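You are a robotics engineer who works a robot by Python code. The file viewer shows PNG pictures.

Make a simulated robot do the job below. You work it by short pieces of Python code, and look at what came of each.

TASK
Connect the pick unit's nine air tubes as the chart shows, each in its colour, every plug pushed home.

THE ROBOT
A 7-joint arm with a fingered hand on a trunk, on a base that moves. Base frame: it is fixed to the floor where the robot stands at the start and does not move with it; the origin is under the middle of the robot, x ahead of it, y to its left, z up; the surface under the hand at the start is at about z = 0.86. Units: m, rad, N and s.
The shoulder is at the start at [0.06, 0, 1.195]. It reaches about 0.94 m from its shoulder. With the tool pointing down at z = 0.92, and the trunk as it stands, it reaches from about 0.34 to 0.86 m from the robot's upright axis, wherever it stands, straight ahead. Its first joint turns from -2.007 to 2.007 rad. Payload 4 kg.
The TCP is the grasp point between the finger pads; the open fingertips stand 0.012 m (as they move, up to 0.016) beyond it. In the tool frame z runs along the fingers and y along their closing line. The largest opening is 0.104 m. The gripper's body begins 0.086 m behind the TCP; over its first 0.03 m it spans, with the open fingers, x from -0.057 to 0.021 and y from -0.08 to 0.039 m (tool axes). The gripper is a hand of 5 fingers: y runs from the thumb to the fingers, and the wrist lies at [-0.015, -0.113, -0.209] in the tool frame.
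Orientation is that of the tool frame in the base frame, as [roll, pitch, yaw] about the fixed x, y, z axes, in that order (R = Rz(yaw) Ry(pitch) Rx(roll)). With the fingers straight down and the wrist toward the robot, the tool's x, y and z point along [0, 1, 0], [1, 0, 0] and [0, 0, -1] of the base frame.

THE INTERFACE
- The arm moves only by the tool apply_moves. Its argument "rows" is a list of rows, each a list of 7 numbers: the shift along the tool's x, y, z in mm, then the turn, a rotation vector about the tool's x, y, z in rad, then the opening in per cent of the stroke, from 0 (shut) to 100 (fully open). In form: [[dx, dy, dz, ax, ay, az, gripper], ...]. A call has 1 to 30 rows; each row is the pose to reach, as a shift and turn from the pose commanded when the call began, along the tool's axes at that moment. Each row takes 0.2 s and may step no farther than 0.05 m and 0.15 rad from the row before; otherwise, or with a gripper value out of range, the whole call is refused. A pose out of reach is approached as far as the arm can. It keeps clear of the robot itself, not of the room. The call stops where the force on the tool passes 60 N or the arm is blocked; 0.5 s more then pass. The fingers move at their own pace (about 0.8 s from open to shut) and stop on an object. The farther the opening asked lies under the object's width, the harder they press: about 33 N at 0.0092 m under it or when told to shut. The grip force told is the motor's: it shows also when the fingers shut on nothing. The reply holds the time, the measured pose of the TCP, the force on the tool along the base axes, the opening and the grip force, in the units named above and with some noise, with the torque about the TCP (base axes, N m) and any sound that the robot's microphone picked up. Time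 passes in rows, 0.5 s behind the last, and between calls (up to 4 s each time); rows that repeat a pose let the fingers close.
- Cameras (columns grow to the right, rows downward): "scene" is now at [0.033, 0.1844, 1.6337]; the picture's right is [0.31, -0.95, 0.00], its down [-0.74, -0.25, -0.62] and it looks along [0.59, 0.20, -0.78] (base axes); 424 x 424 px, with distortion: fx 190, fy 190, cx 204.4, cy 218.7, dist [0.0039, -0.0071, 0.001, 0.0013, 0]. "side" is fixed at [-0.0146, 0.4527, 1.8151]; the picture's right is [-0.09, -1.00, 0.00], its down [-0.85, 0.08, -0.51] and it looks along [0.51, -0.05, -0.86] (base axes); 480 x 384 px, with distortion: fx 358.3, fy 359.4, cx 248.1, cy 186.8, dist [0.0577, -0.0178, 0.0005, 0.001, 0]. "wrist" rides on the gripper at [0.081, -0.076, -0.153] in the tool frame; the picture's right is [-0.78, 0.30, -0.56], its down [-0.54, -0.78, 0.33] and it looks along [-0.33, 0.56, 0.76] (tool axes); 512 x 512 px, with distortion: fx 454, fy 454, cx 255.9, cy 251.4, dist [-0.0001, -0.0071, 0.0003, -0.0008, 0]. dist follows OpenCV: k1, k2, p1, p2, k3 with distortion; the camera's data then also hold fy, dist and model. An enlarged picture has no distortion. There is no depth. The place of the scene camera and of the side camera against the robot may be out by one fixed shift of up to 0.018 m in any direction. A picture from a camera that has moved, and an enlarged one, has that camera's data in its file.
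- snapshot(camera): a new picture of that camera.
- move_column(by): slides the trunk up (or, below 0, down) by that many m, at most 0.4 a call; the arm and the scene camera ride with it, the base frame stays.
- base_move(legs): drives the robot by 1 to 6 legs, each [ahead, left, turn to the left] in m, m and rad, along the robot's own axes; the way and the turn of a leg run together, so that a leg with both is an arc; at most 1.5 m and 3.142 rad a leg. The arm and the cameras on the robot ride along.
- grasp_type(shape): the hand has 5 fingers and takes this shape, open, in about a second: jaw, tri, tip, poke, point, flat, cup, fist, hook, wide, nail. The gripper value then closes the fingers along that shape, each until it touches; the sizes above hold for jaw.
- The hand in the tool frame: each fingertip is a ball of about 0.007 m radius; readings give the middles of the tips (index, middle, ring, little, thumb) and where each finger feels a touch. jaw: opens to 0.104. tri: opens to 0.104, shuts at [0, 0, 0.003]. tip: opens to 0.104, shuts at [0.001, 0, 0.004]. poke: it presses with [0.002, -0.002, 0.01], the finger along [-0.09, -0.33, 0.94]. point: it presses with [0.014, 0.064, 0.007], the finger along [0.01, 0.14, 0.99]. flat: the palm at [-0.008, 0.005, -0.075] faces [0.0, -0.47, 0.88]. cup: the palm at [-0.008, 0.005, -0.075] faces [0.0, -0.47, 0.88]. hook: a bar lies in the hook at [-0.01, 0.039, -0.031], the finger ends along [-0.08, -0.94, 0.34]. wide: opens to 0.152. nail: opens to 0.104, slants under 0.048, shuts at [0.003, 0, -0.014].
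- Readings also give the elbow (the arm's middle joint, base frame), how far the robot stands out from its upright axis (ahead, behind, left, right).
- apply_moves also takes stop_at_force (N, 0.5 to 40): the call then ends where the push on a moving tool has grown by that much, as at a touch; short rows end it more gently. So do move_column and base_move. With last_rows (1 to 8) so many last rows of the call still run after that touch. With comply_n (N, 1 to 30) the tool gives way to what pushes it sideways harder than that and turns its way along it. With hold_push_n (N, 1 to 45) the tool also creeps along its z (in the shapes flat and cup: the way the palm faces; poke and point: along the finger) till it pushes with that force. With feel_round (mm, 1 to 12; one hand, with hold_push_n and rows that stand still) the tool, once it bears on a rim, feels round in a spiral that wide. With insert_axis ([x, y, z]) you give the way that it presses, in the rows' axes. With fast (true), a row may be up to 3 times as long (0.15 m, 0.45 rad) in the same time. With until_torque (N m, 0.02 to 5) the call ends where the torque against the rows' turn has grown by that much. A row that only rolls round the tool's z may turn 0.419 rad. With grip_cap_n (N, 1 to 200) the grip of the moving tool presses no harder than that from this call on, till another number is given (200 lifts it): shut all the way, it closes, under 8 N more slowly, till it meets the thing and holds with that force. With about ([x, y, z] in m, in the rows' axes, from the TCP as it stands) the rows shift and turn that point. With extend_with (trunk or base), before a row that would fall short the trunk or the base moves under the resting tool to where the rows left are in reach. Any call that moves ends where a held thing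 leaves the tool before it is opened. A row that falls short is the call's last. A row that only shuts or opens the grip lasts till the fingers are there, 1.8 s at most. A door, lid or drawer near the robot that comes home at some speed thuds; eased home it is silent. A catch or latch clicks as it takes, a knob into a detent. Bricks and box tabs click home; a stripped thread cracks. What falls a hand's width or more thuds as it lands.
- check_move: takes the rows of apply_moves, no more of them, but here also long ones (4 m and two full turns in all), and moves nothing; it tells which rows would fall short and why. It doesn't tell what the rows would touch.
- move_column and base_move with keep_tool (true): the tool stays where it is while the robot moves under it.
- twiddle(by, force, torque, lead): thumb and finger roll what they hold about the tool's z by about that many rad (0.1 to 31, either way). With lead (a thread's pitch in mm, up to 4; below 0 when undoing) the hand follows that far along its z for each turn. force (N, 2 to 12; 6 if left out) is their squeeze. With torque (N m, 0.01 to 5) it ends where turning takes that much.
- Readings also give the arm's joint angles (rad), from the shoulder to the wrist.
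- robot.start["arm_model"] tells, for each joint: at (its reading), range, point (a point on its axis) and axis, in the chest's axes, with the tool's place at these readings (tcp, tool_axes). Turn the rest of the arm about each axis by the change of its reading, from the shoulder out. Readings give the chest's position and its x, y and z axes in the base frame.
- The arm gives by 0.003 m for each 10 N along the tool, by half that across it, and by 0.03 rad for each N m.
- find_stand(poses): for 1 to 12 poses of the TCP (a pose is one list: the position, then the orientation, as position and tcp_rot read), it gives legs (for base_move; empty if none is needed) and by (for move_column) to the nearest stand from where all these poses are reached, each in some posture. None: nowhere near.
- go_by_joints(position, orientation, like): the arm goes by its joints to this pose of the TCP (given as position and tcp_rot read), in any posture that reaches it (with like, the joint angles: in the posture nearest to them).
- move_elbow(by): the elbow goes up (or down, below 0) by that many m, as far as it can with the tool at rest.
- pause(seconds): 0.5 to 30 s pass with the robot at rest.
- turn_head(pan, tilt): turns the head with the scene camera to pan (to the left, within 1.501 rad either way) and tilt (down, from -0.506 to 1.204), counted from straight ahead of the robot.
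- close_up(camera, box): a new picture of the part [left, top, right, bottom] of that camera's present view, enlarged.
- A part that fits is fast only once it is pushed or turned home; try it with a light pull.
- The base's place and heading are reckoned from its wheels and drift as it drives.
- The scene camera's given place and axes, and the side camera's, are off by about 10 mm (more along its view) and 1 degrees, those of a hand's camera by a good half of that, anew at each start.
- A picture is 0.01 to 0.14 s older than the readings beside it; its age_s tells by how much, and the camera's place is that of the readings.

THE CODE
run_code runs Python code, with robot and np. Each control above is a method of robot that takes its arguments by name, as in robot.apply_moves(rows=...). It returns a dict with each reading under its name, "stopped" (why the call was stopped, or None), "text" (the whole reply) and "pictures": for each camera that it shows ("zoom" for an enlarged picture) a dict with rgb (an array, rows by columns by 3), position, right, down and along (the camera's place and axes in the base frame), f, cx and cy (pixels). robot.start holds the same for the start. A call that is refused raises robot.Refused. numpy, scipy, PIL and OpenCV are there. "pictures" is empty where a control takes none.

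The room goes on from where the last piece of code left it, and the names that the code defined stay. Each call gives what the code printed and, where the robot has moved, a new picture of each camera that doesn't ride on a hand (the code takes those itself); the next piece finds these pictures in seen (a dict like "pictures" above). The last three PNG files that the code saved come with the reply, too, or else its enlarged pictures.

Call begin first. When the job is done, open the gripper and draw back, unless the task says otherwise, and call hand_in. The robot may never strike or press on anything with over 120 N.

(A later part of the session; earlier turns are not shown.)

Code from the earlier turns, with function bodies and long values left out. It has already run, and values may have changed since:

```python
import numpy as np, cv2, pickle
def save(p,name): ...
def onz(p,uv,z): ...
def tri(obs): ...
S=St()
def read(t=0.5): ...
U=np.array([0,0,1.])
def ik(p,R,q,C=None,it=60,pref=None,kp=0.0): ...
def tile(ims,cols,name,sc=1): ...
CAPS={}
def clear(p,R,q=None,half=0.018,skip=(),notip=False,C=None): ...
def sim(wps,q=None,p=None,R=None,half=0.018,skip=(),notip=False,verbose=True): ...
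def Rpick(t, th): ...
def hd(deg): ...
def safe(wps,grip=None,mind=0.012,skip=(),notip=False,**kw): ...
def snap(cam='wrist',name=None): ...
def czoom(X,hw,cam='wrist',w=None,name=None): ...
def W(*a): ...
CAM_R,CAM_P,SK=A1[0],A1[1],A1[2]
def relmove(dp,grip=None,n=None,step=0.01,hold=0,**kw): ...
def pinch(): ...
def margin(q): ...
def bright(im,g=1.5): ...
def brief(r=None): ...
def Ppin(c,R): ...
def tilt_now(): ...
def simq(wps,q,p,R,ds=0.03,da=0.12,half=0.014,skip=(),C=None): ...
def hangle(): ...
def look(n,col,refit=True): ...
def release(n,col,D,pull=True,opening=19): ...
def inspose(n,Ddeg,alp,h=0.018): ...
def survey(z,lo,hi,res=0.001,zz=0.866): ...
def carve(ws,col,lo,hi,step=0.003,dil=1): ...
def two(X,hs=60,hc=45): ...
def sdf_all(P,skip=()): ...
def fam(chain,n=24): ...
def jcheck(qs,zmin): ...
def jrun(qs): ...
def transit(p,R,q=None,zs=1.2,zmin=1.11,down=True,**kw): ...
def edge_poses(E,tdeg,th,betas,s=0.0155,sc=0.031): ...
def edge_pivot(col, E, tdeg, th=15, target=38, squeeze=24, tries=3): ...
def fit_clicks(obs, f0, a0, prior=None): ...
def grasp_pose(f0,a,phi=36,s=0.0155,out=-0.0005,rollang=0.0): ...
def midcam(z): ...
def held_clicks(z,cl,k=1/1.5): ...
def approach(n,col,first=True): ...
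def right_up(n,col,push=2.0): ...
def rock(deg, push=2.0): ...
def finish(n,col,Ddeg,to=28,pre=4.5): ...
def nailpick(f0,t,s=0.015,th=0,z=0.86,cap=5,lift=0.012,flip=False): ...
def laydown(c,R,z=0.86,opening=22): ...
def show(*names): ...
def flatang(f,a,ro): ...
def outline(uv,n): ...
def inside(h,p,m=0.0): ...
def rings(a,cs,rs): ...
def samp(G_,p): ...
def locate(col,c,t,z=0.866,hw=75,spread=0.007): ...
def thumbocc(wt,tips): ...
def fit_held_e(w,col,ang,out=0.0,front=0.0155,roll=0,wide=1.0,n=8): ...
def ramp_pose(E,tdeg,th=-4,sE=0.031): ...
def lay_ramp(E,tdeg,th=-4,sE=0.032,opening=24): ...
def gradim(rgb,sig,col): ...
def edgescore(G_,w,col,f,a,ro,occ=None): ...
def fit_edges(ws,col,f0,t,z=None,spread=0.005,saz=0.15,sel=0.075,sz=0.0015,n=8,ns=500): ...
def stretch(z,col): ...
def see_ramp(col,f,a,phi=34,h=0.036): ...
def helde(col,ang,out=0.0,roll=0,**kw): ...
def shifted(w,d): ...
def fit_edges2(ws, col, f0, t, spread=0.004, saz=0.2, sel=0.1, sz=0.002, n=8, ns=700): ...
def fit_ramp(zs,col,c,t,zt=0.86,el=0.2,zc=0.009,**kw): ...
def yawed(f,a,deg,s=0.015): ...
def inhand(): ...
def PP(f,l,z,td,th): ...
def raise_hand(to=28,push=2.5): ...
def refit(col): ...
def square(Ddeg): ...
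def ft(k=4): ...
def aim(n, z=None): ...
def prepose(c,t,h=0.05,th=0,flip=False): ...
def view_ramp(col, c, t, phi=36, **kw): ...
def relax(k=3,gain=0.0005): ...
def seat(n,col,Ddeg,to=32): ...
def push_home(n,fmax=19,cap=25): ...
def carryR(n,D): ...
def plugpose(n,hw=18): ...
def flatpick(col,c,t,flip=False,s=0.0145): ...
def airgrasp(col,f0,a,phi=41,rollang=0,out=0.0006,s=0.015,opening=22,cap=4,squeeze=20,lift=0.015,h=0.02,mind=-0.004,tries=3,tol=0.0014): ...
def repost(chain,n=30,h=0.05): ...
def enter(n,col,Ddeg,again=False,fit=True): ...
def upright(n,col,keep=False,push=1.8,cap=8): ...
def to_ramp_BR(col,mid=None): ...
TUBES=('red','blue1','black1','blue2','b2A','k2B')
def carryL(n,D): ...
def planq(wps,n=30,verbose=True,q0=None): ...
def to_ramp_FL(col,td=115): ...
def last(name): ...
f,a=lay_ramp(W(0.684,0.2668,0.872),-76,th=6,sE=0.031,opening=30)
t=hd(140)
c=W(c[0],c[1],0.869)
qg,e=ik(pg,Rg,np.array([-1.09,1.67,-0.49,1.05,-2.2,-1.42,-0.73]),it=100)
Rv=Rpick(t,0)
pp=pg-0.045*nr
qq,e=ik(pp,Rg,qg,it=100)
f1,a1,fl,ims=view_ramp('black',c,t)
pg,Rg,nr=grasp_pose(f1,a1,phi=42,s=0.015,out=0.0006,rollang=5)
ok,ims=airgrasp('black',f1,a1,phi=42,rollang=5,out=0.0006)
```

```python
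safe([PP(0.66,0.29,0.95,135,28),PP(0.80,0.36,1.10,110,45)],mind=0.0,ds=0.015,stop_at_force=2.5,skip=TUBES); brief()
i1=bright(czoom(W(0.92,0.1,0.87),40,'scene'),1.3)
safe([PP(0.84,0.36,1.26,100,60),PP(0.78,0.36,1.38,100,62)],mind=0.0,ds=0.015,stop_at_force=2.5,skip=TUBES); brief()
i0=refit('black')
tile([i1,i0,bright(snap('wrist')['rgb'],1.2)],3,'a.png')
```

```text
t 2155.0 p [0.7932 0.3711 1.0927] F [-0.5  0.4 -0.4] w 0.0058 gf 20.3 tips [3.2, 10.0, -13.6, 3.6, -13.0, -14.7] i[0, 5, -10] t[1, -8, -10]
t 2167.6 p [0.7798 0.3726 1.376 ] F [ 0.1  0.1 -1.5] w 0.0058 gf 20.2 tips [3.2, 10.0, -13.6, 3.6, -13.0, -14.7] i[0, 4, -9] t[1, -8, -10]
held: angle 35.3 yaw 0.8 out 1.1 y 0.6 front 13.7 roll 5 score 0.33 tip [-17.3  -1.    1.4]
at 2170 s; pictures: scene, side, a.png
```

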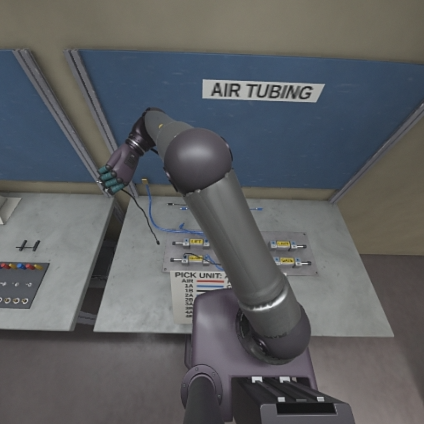

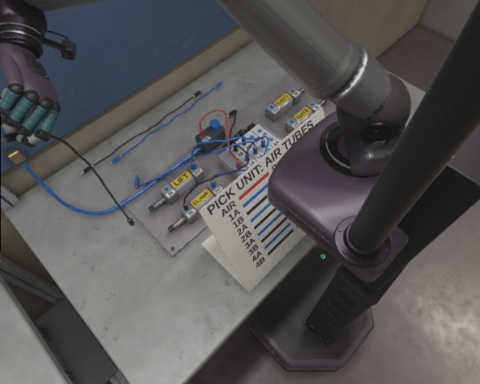

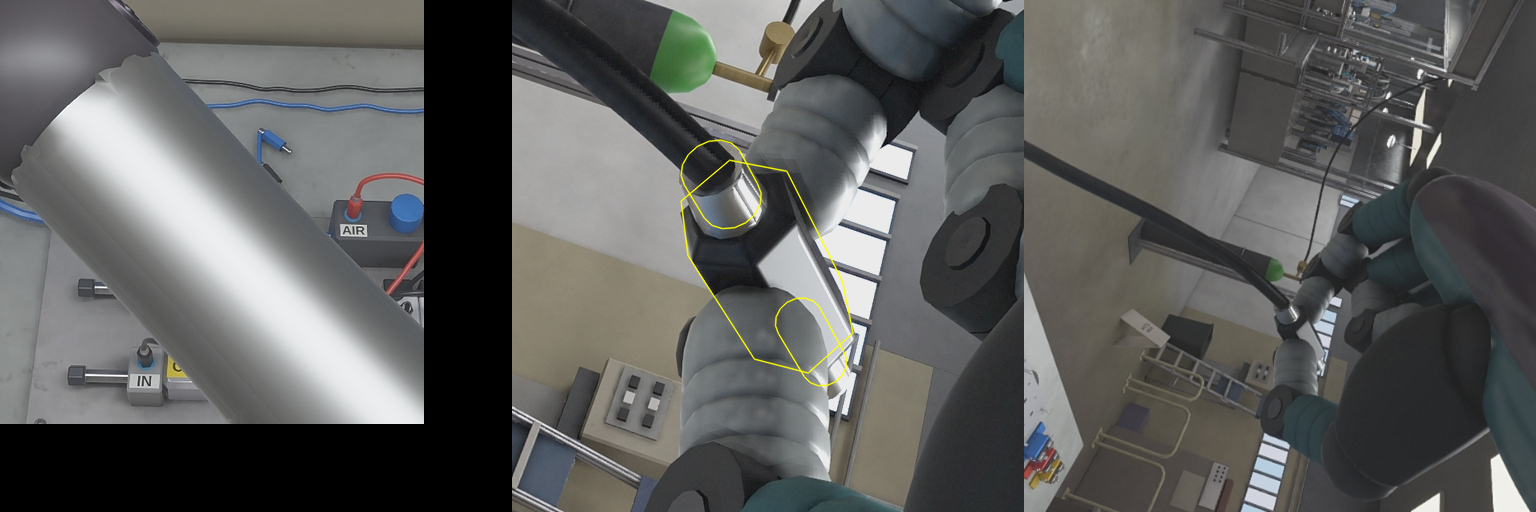

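```python
zs=czoom(W(0.87,0.15,0.88),65,'side'); zc=czoom(W(0.87,0.2,0.88),40,'scene')
tile([bright(zs['rgb'] if isinstance(zs,dict) and False else zs,1.3),bright(zc,1.3),bright(czoom(W(0.8,-0.06,0.93),40,'side'),1.3)],3,'a.png')
ws,wc=snap('side'),snap('scene')
print(tri([(ws,(131,223)),(wc,(158,243))]))
```

```text
(array([0.8   , 0.2931, 0.9341]), [np.float64(0.14211300533370627), np.float64(0.07480899851169277)])
at 2170 s; pictures: a.png
```

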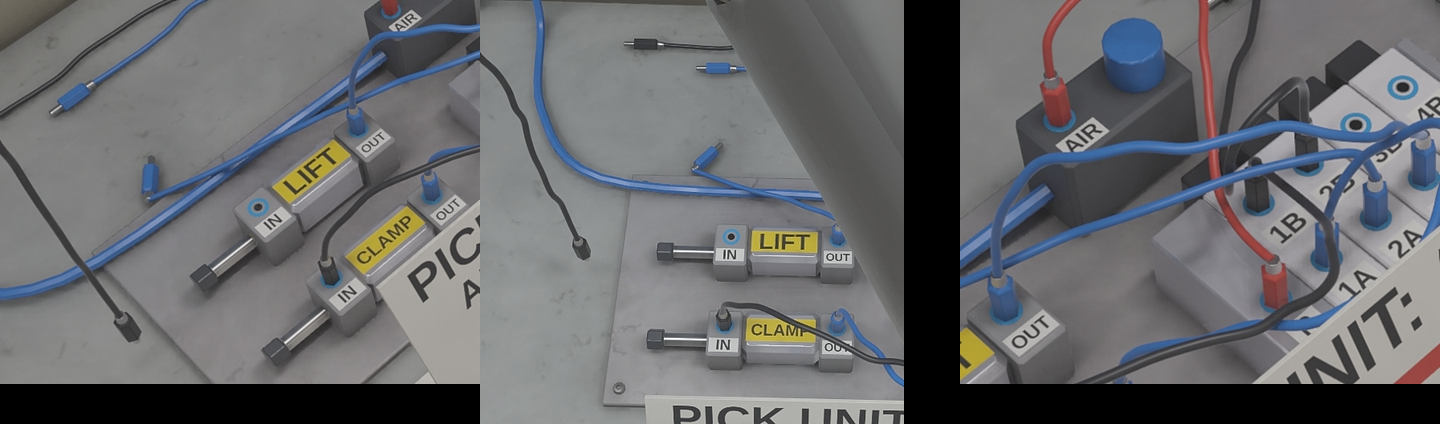

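```python
safe([PP(0.56,0.44,1.38,100,62)],mind=0.0,ds=0.015,stop_at_force=2.5,skip=TUBES); robot.pause(seconds=2.0); read()
ws,wc=snap('side'),snap('scene')
tile([bright(czoom(W(0.58,0.37,0.93),50,'side'),1.3),bright(czoom(W(0.58,0.37,0.93),40,'scene'),1.3)],2,'a.png'); print(S.q)
```

```text
[-1.1    0.511 -0.206  1.627 -1.792 -1.389 -0.222]
at 2183 s; pictures: scene, side, a.png
```

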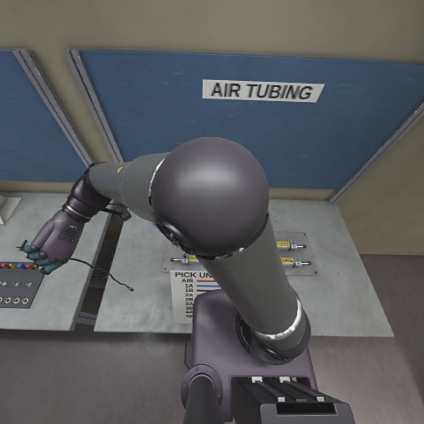

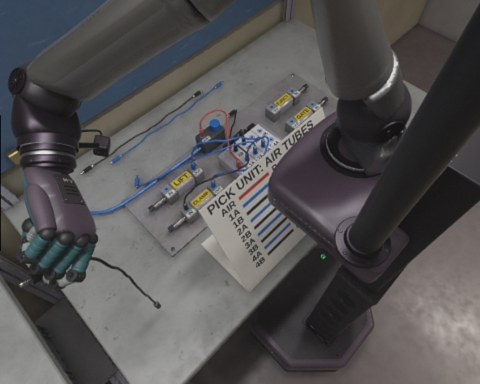

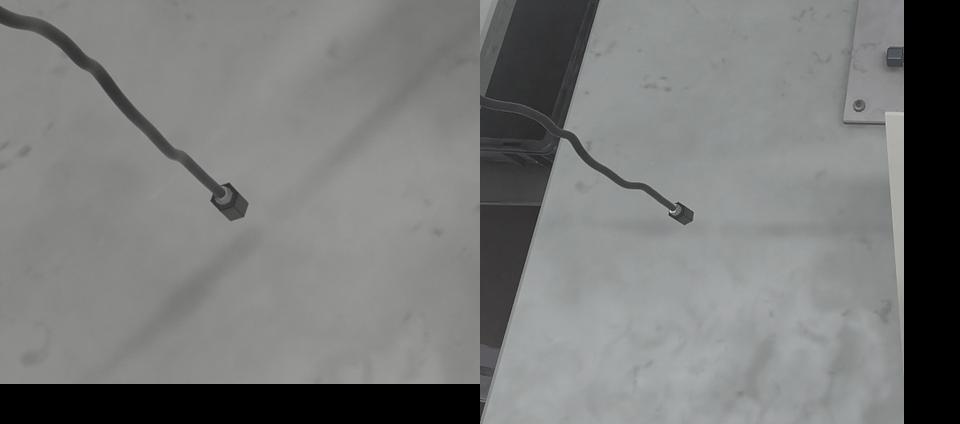

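```python
n='LIFT_IN'; D=-10
safe([PP(0.55,0.45,1.335,100,62),PP(0.62,0.40,1.275,100,60),PP(0.70,0.33,1.20,100,45)],mind=0.0,ds=0.015,stop_at_force=2.5,skip=TUBES); brief()
i1=bright(czoom(W(0.6,0.35,0.9),80,'side'),1.3)
safe([PP(0.76,0.27,1.12,70,10),PP(0.80,0.20,1.03,20,-30)],mind=0.0,ds=0.015,stop_at_force=2.5,skip=TUBES); brief()
i0=refit('black')
tile([i1,i0,bright(czoom(W(0.7,0.3,0.9),100,'side'),1.3)],3,'a.png'); print(S.q)
```

```text
t 2194.7 p [0.6998 0.3412 1.1962] F [ 0.1  0.3 -1.1] w 0.0057 gf 19.9 tips [3.2, 10.0, -13.6, 2.5, -12.5, -15.2] i[0, 4, -9] t[1, -8, -10]
t 2205.2 p [0.7931 0.1998 1.0153] F [-1.1 -0.1 -0.9] w 0.0056 gf 20.1 tips [3.2, 10.0, -13.6, 2.5, -12.5, -15.2] i[0, 4, -9] t[1, -7, -10]
held: angle 29.1 yaw -1.6 out 1.6 y 0.2 front 14.7 roll -6 score 0.75 tip [-19.5  -2.6   0.1]
[-0.712  1.389 -0.579  1.162 -1.899 -1.538  1.18 ]
at 2205 s; pictures: scene, side, a.png
```

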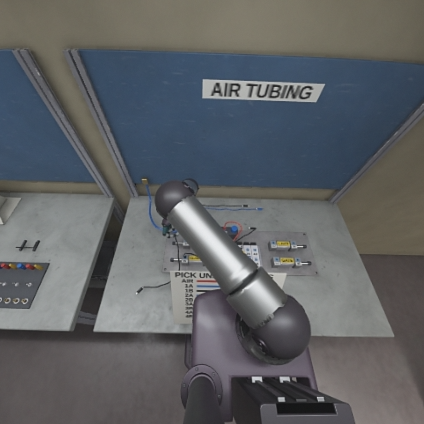

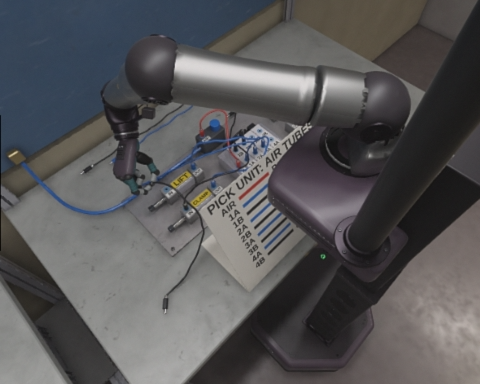

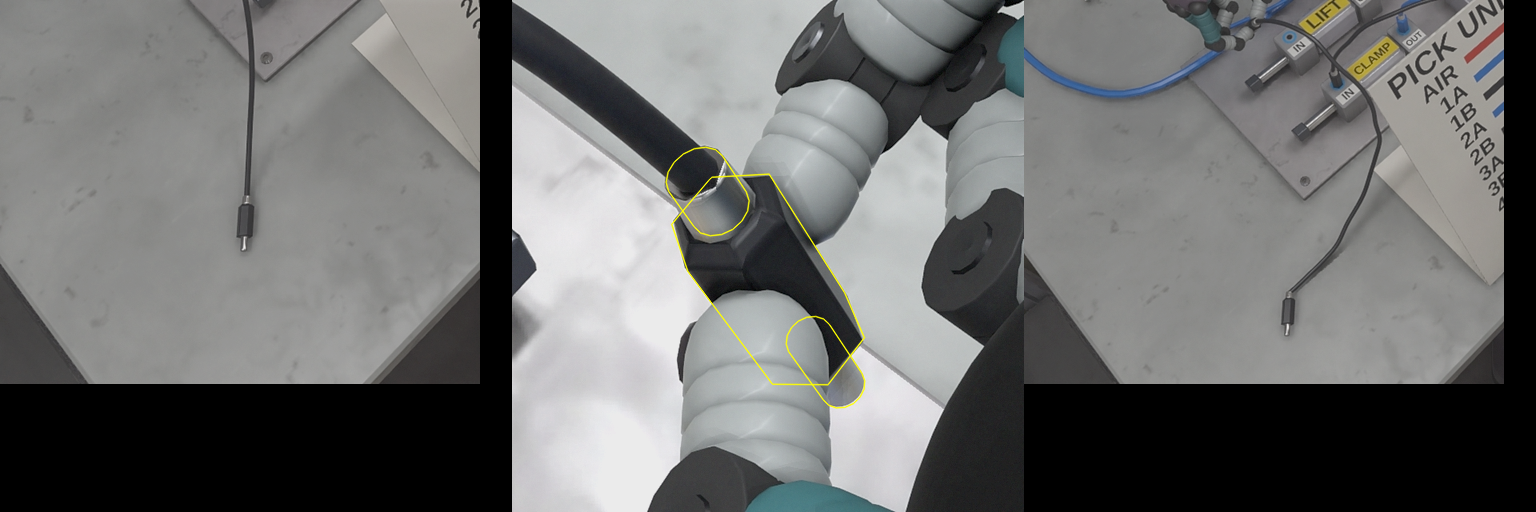

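```python
for Dd in (-20,-10,0):
  for alp in (46,50,54):
    p1,R1=inspose(n,Dd,alp,-0.004); q1,e=ik(p1,R1,S.q,it=100)
    print(Dd,alp,round(e,4),round(margin(q1),2),clear(p1,R1,q1)[:5])
```

```text
-20 46 0.0 0.57 [(0.0136, 'LIFT_IN', 'tip'), (0.0146, 'LIFT', 'tip'), (0.0176, 'hose', 'knuckle'), (0.0263, 'rodL', 'tip'), (0.0281, 'carriage', 'upper')]
-20 50 0.0 0.52 [(0.0135, 'LIFT_IN', 'knuckle'), (0.014, 'hose', 'knuckle'), (0.0149, 'LIFT', 'tip'), (0.0237, 'carriage', 'upper'), (0.0266, 'rodL', 'tip')]
-20 54 0.0 0.47 [(0.0104, 'hose', 'knuckle'), (0.0132, 'LIFT_IN', 'knuckle'), (0.0151, 'LIFT', 'tip'), (0.019, 'carriage', 'upper'), (0.0268, 'rodL', 'tip')]
-10 46 0.0 0.49 [(0.0136, 'LIFT_IN', 'tip'), (0.0146, 'LIFT', 'tip'), (0.0183, 'hose', 'knuckle'), (0.0225, 'carriage', 'upper'), (0.0263, 'rodL', 'tip')]
-10 50 0.0 0.44 [(0.0139, 'LIFT_IN', 'tip'), (0.0147, 'hose', 'knuckle'), (0.0149, 'LIFT', 'tip'), (0.0175, 'carriage', 'upper'), (0.0266, 'rodL', 'tip')]
-10 54 0.0 0.38 [(0.0111, 'hose', 'knuckle'), (0.0121, 'carriage', 'upper'), (0.0138, 'LIFT_IN', 'knuckle'), (0.0151, 'LIFT', 'tip'), (0.0268, 'rodL', 'tip')]
0 46 0.0 0.41 [(0.0136, 'LIFT_IN', 'tip'), (0.0146, 'LIFT', 'tip'), (0.0164, 'carriage', 'upper'), (0.0188, 'hose', 'knuckle'), (0.0263, 'rodL', 'tip')]
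0 50 0.0 0.35 [(0.0106, 'carriage', 'upper'), (0.0139, 'LIFT_IN', 'knuckle'), (0.0149, 'LIFT', 'tip'), (0.0152, 'hose', 'knuckle'), (0.0266, 'rodL', 'tip')]
0 54 0.0 0.29 [(0.004, 'carriage', 'upper'), (0.0116, 'hose', 'knuckle'), (0.0136, 'LIFT_IN', 'knuckle'), (0.0151, 'LIFT', 'tip'), (0.0268, 'rodL', 'tip')]
at 2205 s; pictures: none, as the robot has not moved
```

```python
D=-15
p1,R1=inspose(n,D,52,0.016)
safe([(p1+0.03*U,R1),(p1,R1)],mind=0.002,ds=0.012,stop_at_force=2.5,skip=TUBES); brief()
i0=refit('black'); print(tilt_now())
tile([i0,bright(czoom(SK[n]+0.02*U,40,'side'),1.3)],2,'a.png')
```

```text
t 2209.3 p [0.8161 0.1579 0.9443] F [ 0.5 -0.3 -1. ] w 0.0056 gf 19.9 tips [3.2, 10.0, -13.6, 2.5, -12.5, -15.2] i[0, 4, -8] t[2, -9, -10]
held: angle 28.6 yaw -1.7 out 1.9 y 0.2 front 14.9 roll -3 score 0.75 tip [-19.7  -2.6   0.2]
[ 8.7554 -4.1575]
at 2209 s; pictures: scene, side, a.png
```

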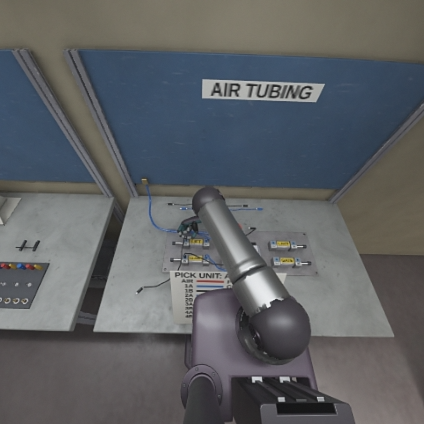

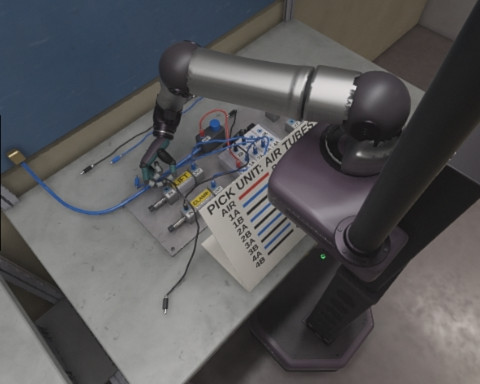

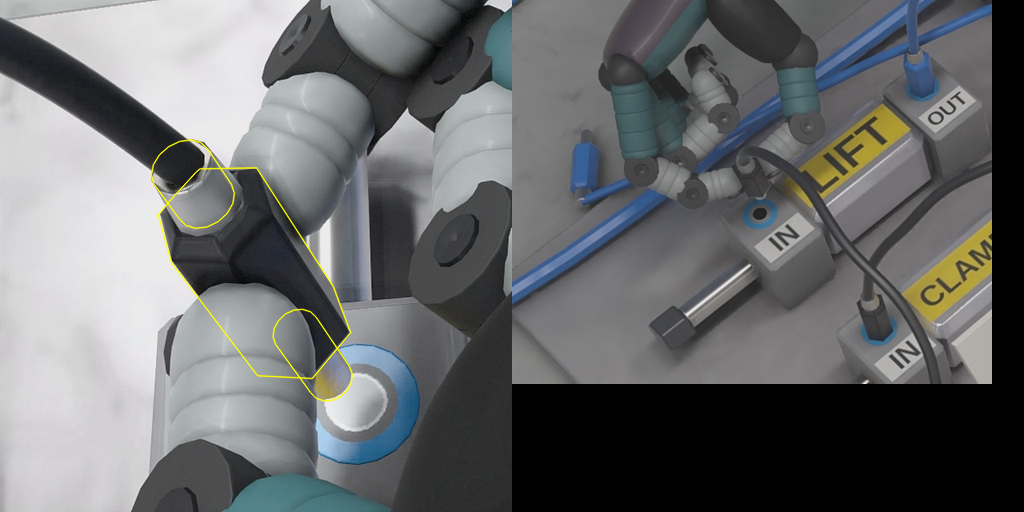

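```python
ok,ims=enter(n,'black',D,fit=False); brief()
tile(ims,len(ims),'a.png')
```

```text
hole off [ 0.1 -0.4] score 0.50 tip->hole [ -0.5   3.2 -15.9] tilt [ 9.  -2.8]
  hole off [-0.   0.6] score 0.57 tip->hole [-0.2 -0.  -6.8] tilt [ 9.4 -2.9]
  hole off [ 1.4 -0.8] score 0.47 tip->hole [-0.  -1.2 -1. ] tilt [ 9.2 -2.9]
STOPPED stopped in row 6: touch
t 2213.9 p [0.8138 0.16   0.9291] F [ 0.1 -2.6 -0.2] w 0.0056 gf 20.1 tips [3.4, 9.2, -13.3, 2.1, -12.9, -15.5] i[0, 4, -9] t[0, -8, -10]
  hole off [ 0.1 -0.9] score 0.46 tip->hole [0.8 0.7 1.5] tilt [ 9.4 -2.9]
  hole off [ 0.1 -0.9] score 0.45 tip->hole [0.8 0.7 1.5] tilt [ 9.4 -2.9]
entered
t 2213.9 p [0.8138 0.16   0.9291] F [ 0.1 -2.6 -0.2] w 0.0056 gf 20.1 tips [3.4, 9.2, -13.3, 2.1, -12.9, -15.5] i[0, 4, -9] t[0, -8, -10]
at 2214 s; pictures: scene, side, a.png
```

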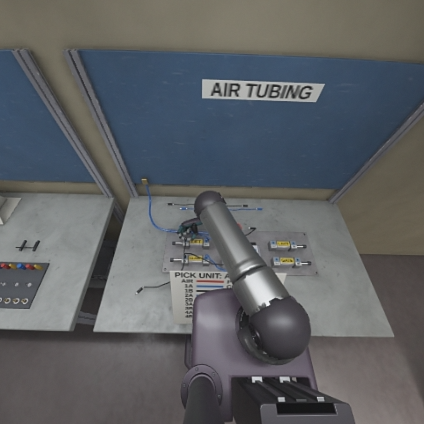

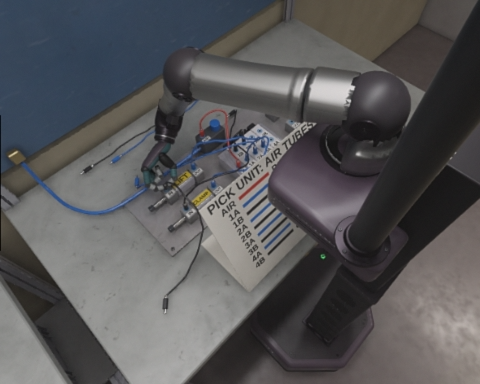

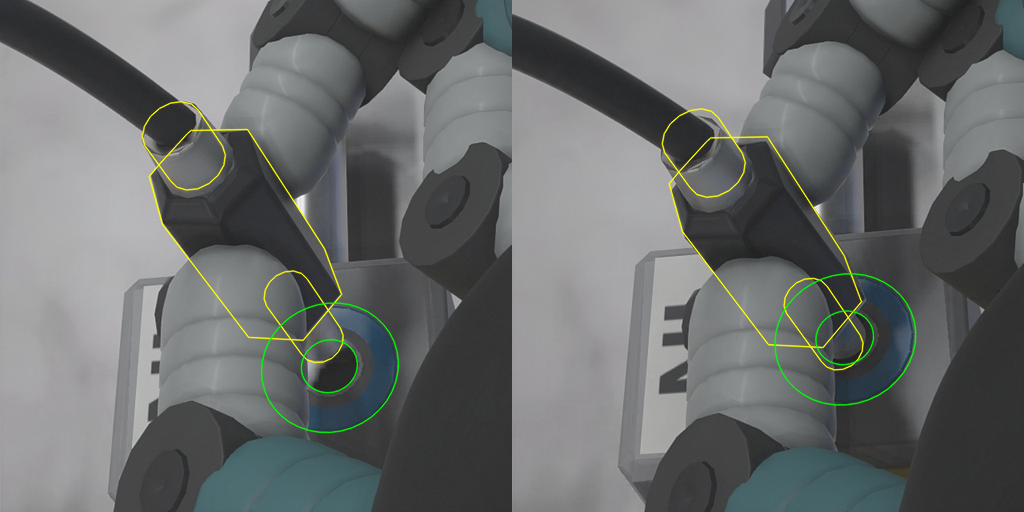

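```python
relmove(W(0.0002,-0.001,-0.0003),n=1,hold=1); relmove(-0.004*U,step=0.0007,stop_at_force=2.0); brief()
d,im0=look(n,'black',False)
ok,ims=upright(n,'black'); print(ok)
tile([im0]+plugpose(n),3,'a.png')
```

```text
STOPPED stopped in row 3: touch
t 2215.6 p [0.8138 0.1599 0.929 ] F [ 0.6 -1.3 -0.4] w 0.0056 gf 20.3 tips [3.4, 9.2, -13.3, 2.1, -12.9, -15.5] i[0, 4, -9] t[0, -8, -10]
  hole off [ 0.2 -1. ] score 0.44 tip->hole [0.8 0.8 1.7] tilt [ 9.4 -2.9]
STOPPED stopped in row 5: touch
t 2220.6 p [0.8197 0.1589 0.9263] F [-0.4 -0.5  0.8] w 0.0064 gf 8.5 tips [2.5, 9.1, -13.0, 2.5, -12.5, -15.5] i[1, 4, -11] t[2, -8, -12]
  hole off [1.1 0.3] score 0.28 tip->hole [ 1.  -0.1  3.6] tilt [-2.3 -0.7]
True
at 2221 s; pictures: scene, side, a.png
```

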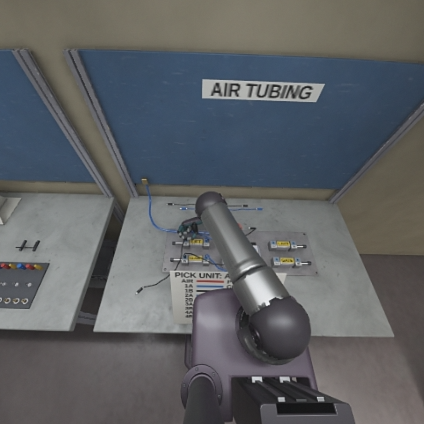

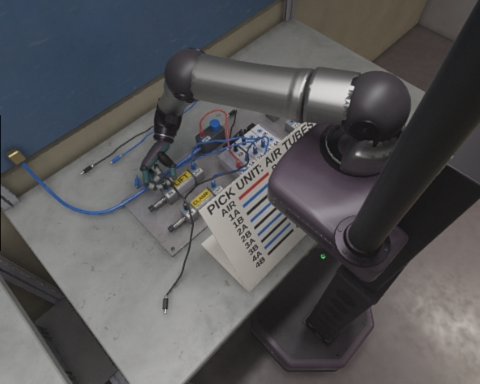

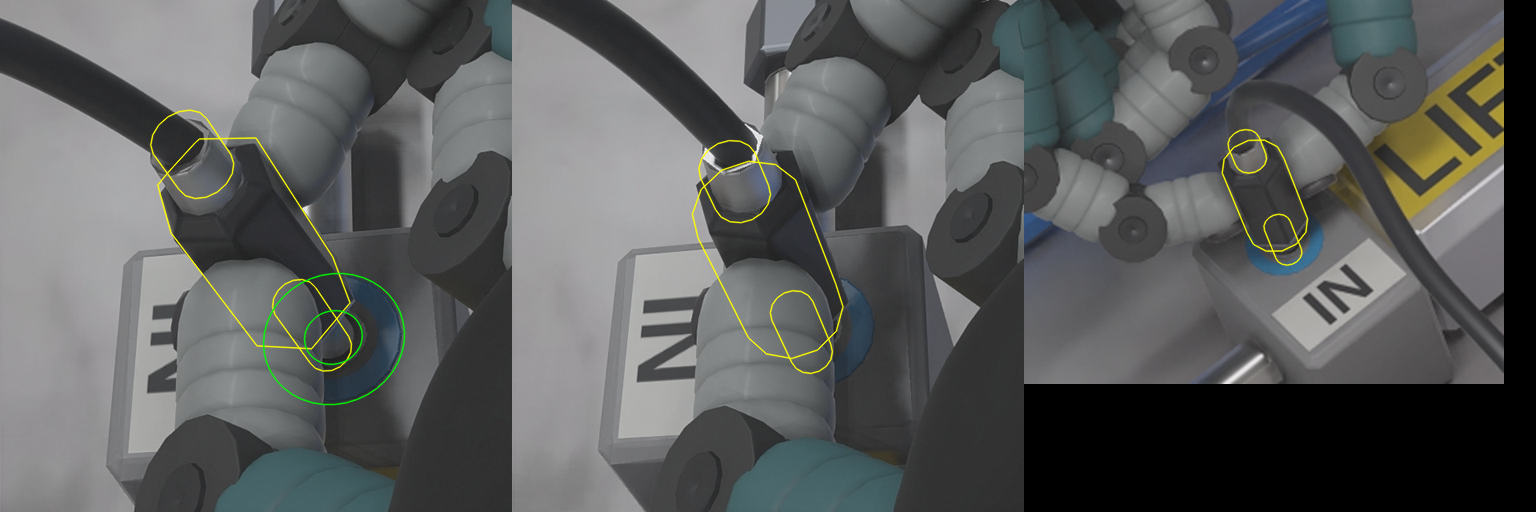

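```python
raise_hand(34); brief(); relax(2); brief()
d=pinch()-SK[n]; print('pinch rel', np.round(d*1000,1),'alongD',round(d@hd(D)*1000,1))
im=refit('black'); f=S.p+S.R@S.hf; print('front',np.round((f-SK[n])*1000,1),tilt_now())
tile([im]+plugpose(n),3,'a.png')
```

```text
t 2222.6 p [0.8246 0.1589 0.9245] F [-0.5  1.8  1.5] w 0.0064 gf 8.2 tips [2.5, 9.1, -13.0, 2.5, -12.5, -15.5] i[1, 4, -10] t[2, -8, -13]
t 2224.7 p [0.8244 0.1589 0.9246] F [-0.8  0.4  0.1] w 0.0064 gf 7.6 tips [2.5, 9.1, -13.0, 2.5, -12.5, -15.5] i[0, 3, -9] t[2, -7, -12]
pinch rel [ 2.8 -0.3 23.9] alongD 2.8
held: angle 49.4 yaw -0.5 out 0.0 y 0.3 front 13.8 roll -0 score 0.42 tip [-13.8  -1.9   5.3]
front [ 3.9 -0.4 10.5] [ 6.4532 -0.5774]
at 2225 s; pictures: scene, side, a.png
```

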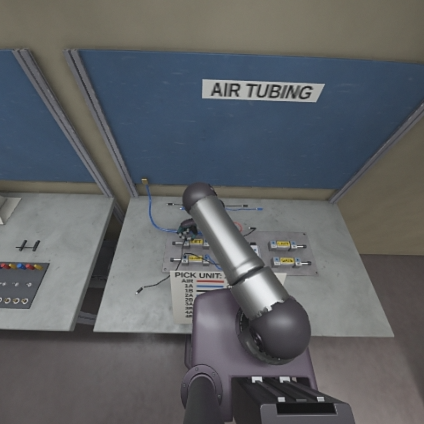

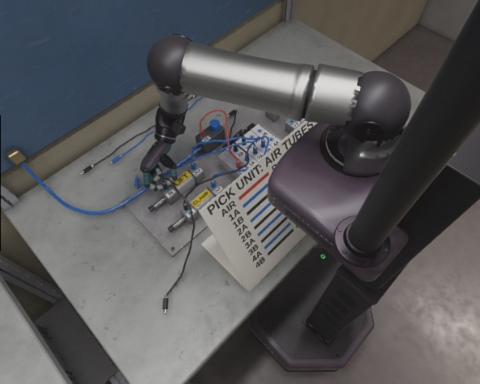

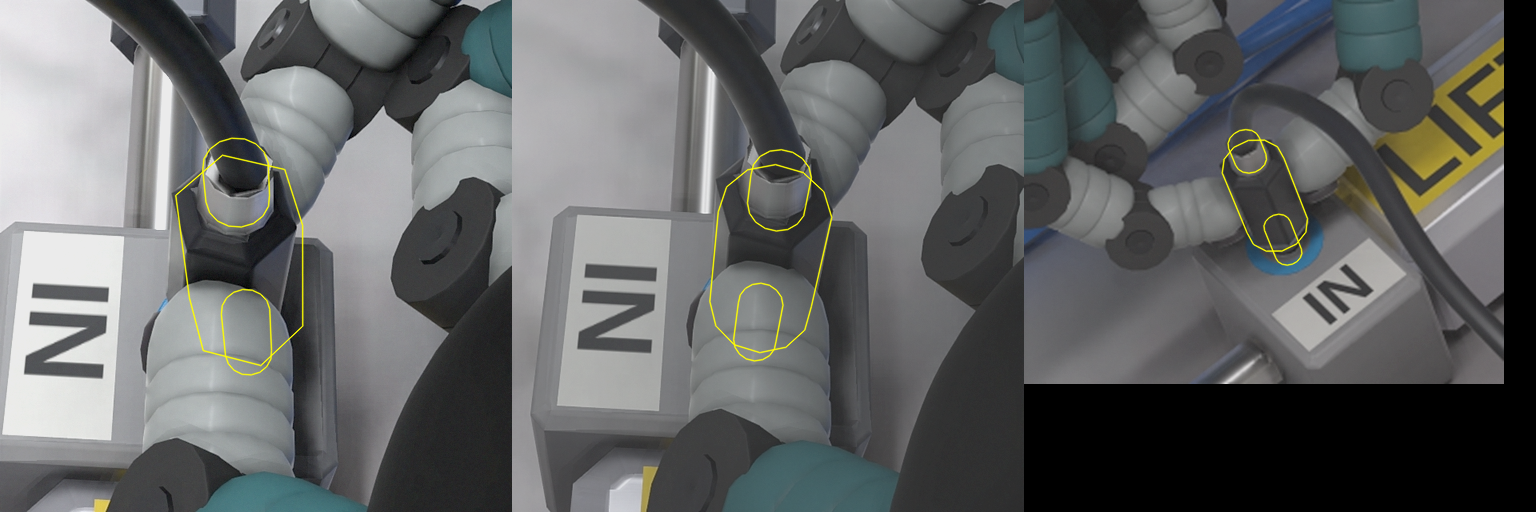

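```python
ok=push_home(n,fmax=17); brief()
tile(plugpose(n),2,'a.png')
```

```text
>> heard: snap
push [(24.2, 3.9), (21.2, 3.5), (20.4, 5.9), (20.7, 7.8), (19.0, 10.4), (19.2, 13.1), (17.2, 9.9), (15.1, 10.2), (15.0, 13.3)] snap
t 2234.1 p [0.8246 0.1574 0.9145] F [-2.6 -2.4 13.3] w 0.0067 gf 25.4 tips [4.0, 9.8, -14.0, 4.1, -11.8, -15.2] i[-1, 4, -9] t[1, -9, -10]
at 2234 s; pictures: scene, side, a.png
```

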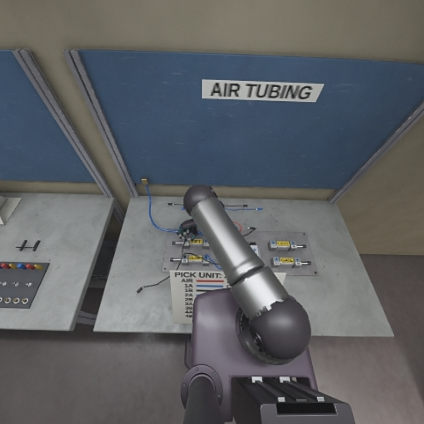

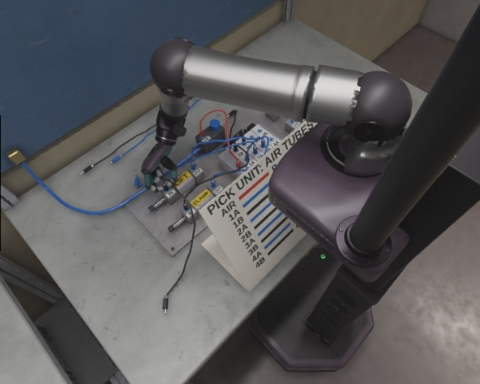

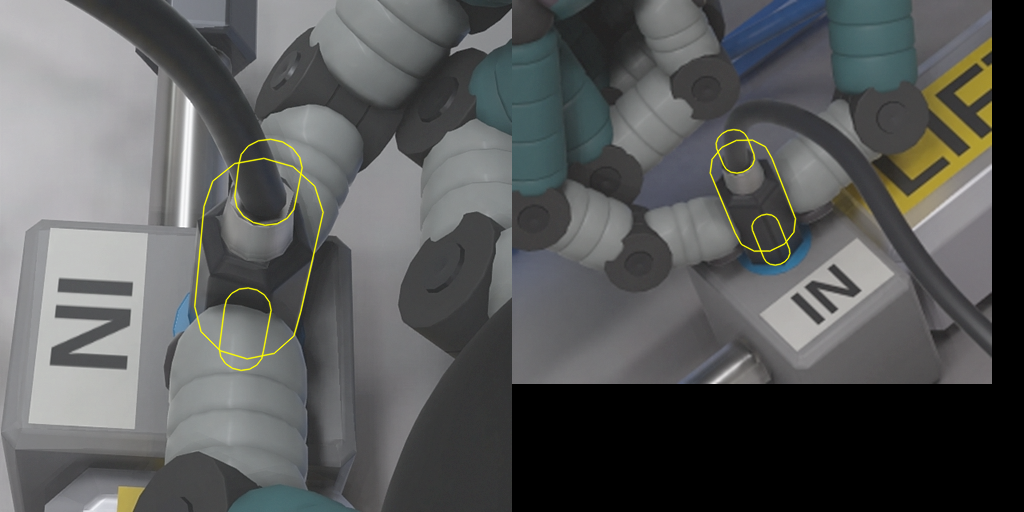

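```python
release(n,'black',hd(D)); brief()
CAPS['k3B']=[(W(0.827,0.156,0.95),W(0.80,0.16,0.995),0.003),(W(0.80,0.16,0.995),W(0.70,0.19,0.94),0.003),(W(0.70,0.19,0.94),W(0.58,0.33,0.87),0.003)]
TUBES=TUBES+('k3B',)
ws=snap('side'); print(onz(ws,(166,303),0.866),onz(ws,(164.5,313),0.866))
tile([bright(czoom(SK[n]+0.02*U,25,'side'),1.3),bright(czoom(W(0.65,0.3,0.87),70,'side'),1.3)],2,'a.png')
```

```text
pull -3.3 N, rose 0.1 mm
t 2244.2 p [0.8581 0.1491 0.9844] F [ 1.1  0.1 -1.2] w 0.0199 gf 0.2 tips [2.4, 16.9, -13.1, 2.4, -17.8, -15.3] 
[0.5898 0.3585 0.866 ] [0.5733 0.3765 0.866 ]
at 2244 s; pictures: scene, side, a.png
```

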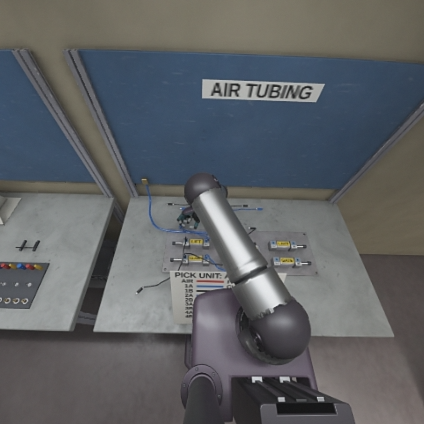

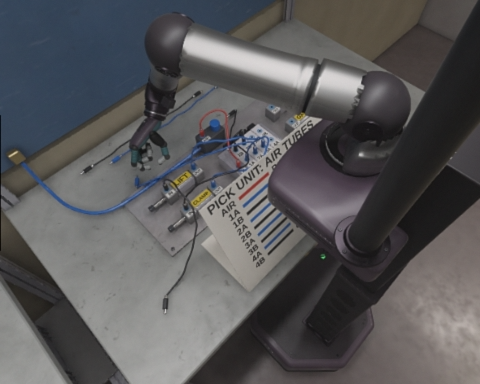

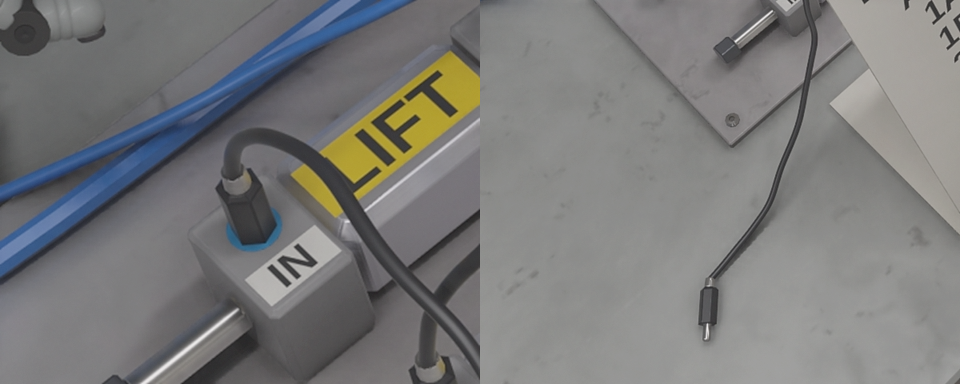

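```python
c=W(0.588,0.360,0.866); t=hd(133)
p,R=prepose(c,t)
wps=[(W(S.p[0],S.p[1]+0.03,1.10),S.R),PP(0.78,0.30,1.10,60,0),PP(0.64,0.36,1.02,120,0),(p,R)]
w,e,q=sim(wps)
safe(wps,grip=26,mind=0.002)
f0,t1,sc,im=locate('black',c,t); save(im,'a.png'); print(S.q)
```

```text
sim err 0.0000 margin 0.44 q [-1.36  1.63 -0.43  0.82 -2.42 -1.43  0.12] [(0.0267, 'carriage', 'upper'), (0.0346, 'k3B', 'tip'), (0.036, 'table', 'tip'), (0.0528, 'plugLIFT_IN', 'tip')]
lying [0.58   0.3695 0.866 ] az 137.9 score 0.90
[-1.361  1.613 -0.429  0.848 -2.41  -1.424  0.108]
at 2251 s; pictures: scene, side, a.png
```

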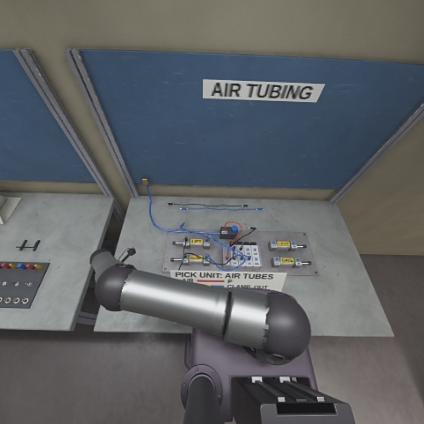

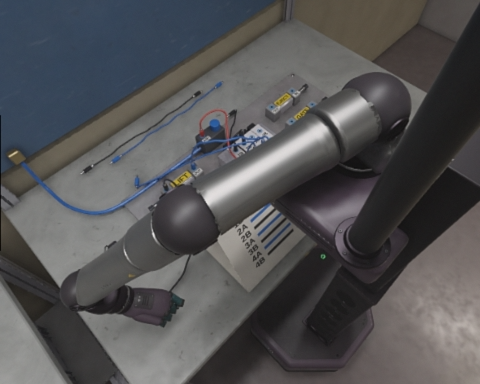

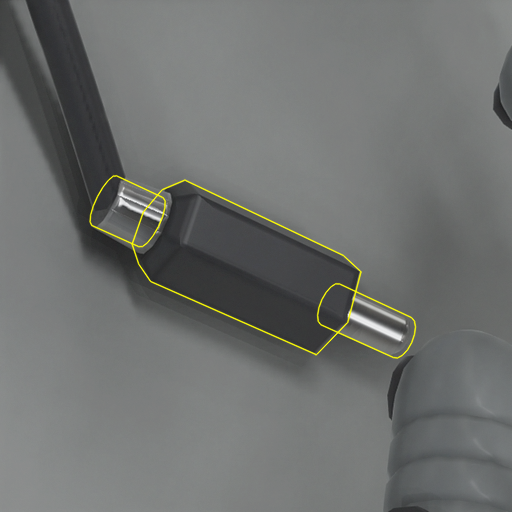

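```python
nailpick(f0,t1,s=0.0145,cap=6)
i0=helde('black',-2,out=0.005,roll=30,wide=1.4)
safe([(S.p+0.02*U,S.R),PP(0.672,0.285,0.91,115,-4)],mind=0.002,ds=0.015,stop_at_force=2.5,skip=TUBES); brief()
tile([i0,bright(snap('wrist')['rgb'],1.2),bright(czoom(W(0.72,0.2,0.9),40,'scene'),1.3)],3,'a.png')
```

```text
STOPPED stopped in row 9: touch
t 2259.9 p [0.5876 0.362  0.8537] F [-0.1 -0.9  2.8] w 0.0065 gf 6.3 tips [4.5, 9.4, -13.7, 3.8, -12.7, -15.4] i[4, 6, -11] t[2, -10, -14]
t 2260.8 p [0.5865 0.3604 0.8628] F [-0.1 -0.2  0.1] w 0.0062 gf 6.2 tips [4.5, 9.4, -13.7, 3.8, -12.7, -15.4] i[3, 4, -12] t[2, -9, -13]
held: angle -1.2 yaw 2.6 out 3.9 y -0.2 front 16.3 roll 28 score 0.82 tip [-25.3  -0.9 -11. ]
t 2266.5 p [0.6721 0.2877 0.8963] F [0.6 0.5 0.3] w 0.0044 gf 6.0 tips [5.1, 8.5, -12.8, 3.8, -12.7, -15.4] i[4, 3, -12] t[4, -9, -11]
at 2267 s; pictures: scene, side, a.png
```

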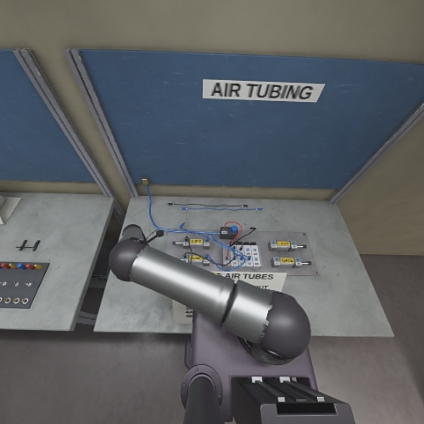

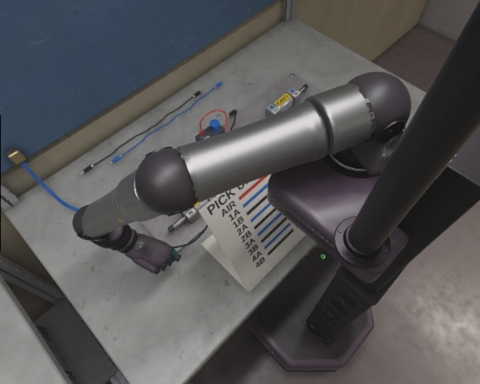

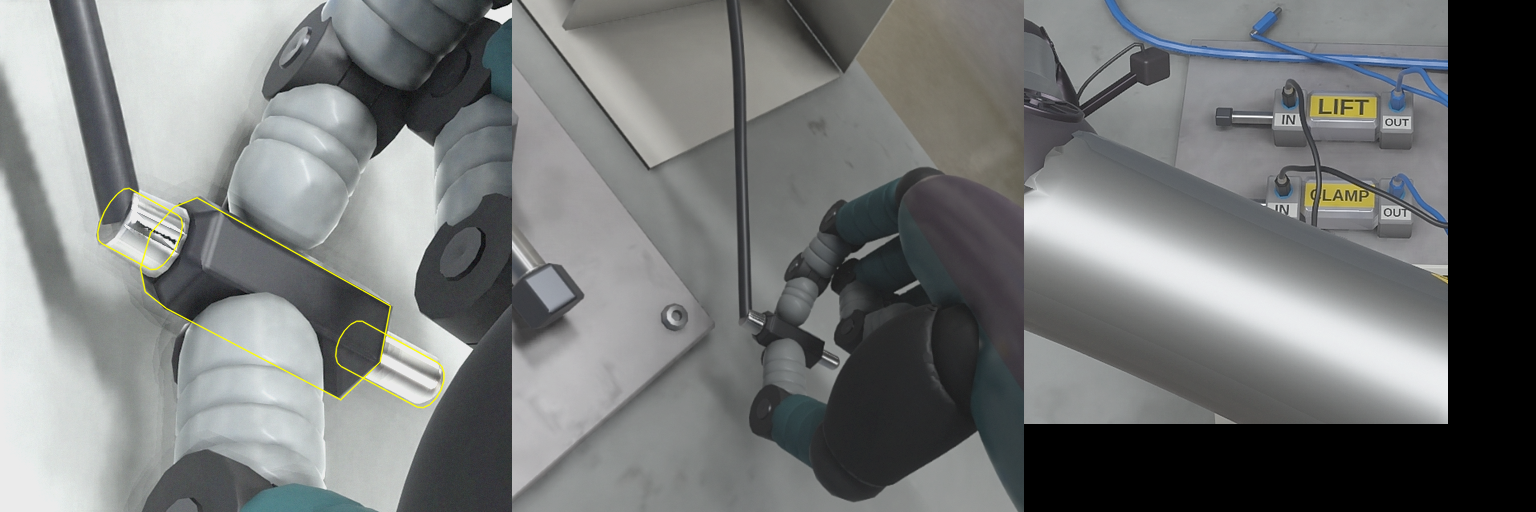

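```python
i0=helde('black',-2,out=0.005,roll=30,wide=1.4)
f,a=lay_ramp(W(0.684,0.2668,0.872),112,th=float(np.clip(hangle()-6,-8,4)),sE=0.030)
f1,a1,fl,ims=see_ramp('black',f,a,phi=40)
tile([i0]+ims,3,'a.png')
```

```text
held: angle 0.4 yaw 4.3 out 4.0 y -0.3 front 15.8 roll -27 score 0.79 tip [-24.7  -0.2 -10.1]
Traceback (most recent call last):
  File "code276", line 2, in <module>
    f,a=lay_ramp(W(0.684,0.2668,0.872),112,th=float(np.clip(hangle()-6,-8,4)),sE=0.030)
        ~~~~~~~~^^^^^^^^^^^^^^^^^^^^^^^^^^^^^^^^^^^^^^^^^^^^^^^^^^^^^^^^^^^^^^^^^^^^^^^
RuntimeError: unsafe: err 0.0000 [(-0.0058, 'k3B', 'idx'), (0.0215, 'plate', 'tip'), (0.0262, 'table', 'tip'), (0.0269, 'carriage', 'upper')] q [-1.1622  1.623  -0.5098  0.9648 -2.3171 -1.3795  0.1626]
at 2267 s; pictures: 2802_zoom.png
```

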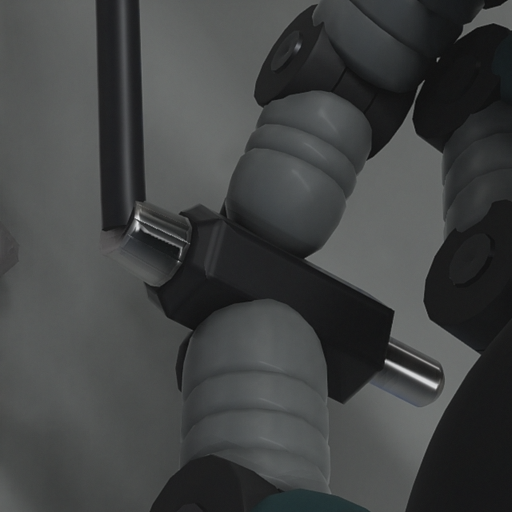

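```python
CAPS['k3B']=CAPS['k3B'][:1]
f,a=lay_ramp(W(0.684,0.2668,0.872),110,th=float(np.clip(hangle()-6,-8,4)),sE=0.030)
f1,a1,fl,ims=see_ramp('black',f,a,phi=40)
tile(ims,2,'a.png')
```

```text
STOPPED stopped in row 9: touch
t 2272.3 p [0.6737 0.2818 0.8611] F [0.3 0.2 0.1] w 0.006 gf 5.9 tips [4.4, 8.2, -14.1, 3.0, -12.2, -14.7] i[4, 4, -14] t[2, -9, -12]
ferrule at [0.6823 0.2677 0.8731]
ramp f [0.6713 0.297  0.8662] az 113.9 el -10.9 mid z 0.8691 flat -8 score 0.67 shift [-0.3 -0.3]
at 2278 s; pictures: scene, side, a.png
```

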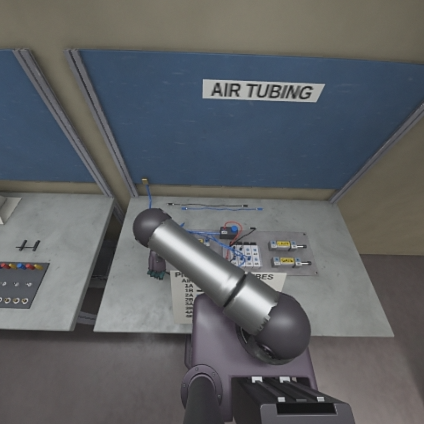

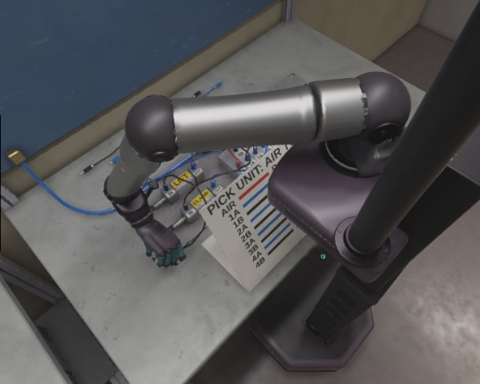

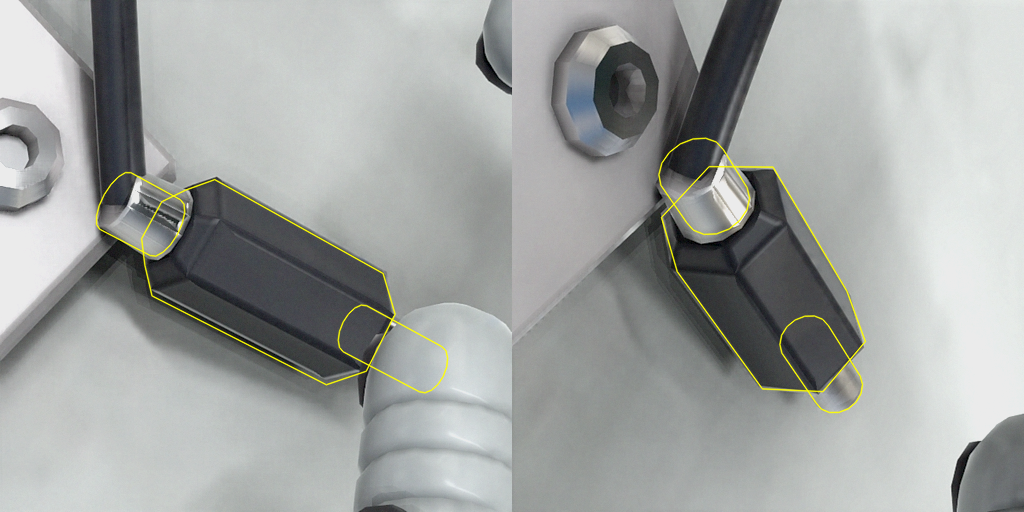

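```python
ok,ims=airgrasp('black',f1,a1,phi=40,rollang=-5,out=0.0006)
print(ok); tile(ims,len(ims),'a.png')
```

```text
left over 0.4 mm
t 2285.6 p [0.6723 0.2924 0.8585] F [ 0.1 -0.   0.7] w 0.0087 gf 2.7 tips [2.9, 10.4, -14.3, 3.2, -14.6, -14.7] i[2, 4, -13] t[2, -9, -15]
held: angle 38.6 yaw 1.7 out 0.4 y 0.3 front 14.7 roll -6 score 0.49 tip [-17.6  -0.9   2.7]
t 2287.2 p [0.6721 0.292  0.8585] F [-0.1  0.1  1.5] w 0.0068 gf 20.2 tips [3.1, 8.7, -13.0, 1.8, -13.2, -14.9] i[2, 5, -10] t[1, -8, -11]
t 2288.5 p [0.6725 0.2924 0.8729] F [ 0.4 -0.6 -0.5] w 0.0058 gf 9.3 tips [3.9, 8.6, -12.7, 1.8, -13.2, -14.9] i[2, 4, -10] t[1, -8, -10]
held: angle 38.8 yaw 2.3 out 0.5 y 0.1 front 13.8 roll -12 score 0.63 tip [-16.8  -0.8   2.2]
True
at 2288 s; pictures: scene, side, a.png
```

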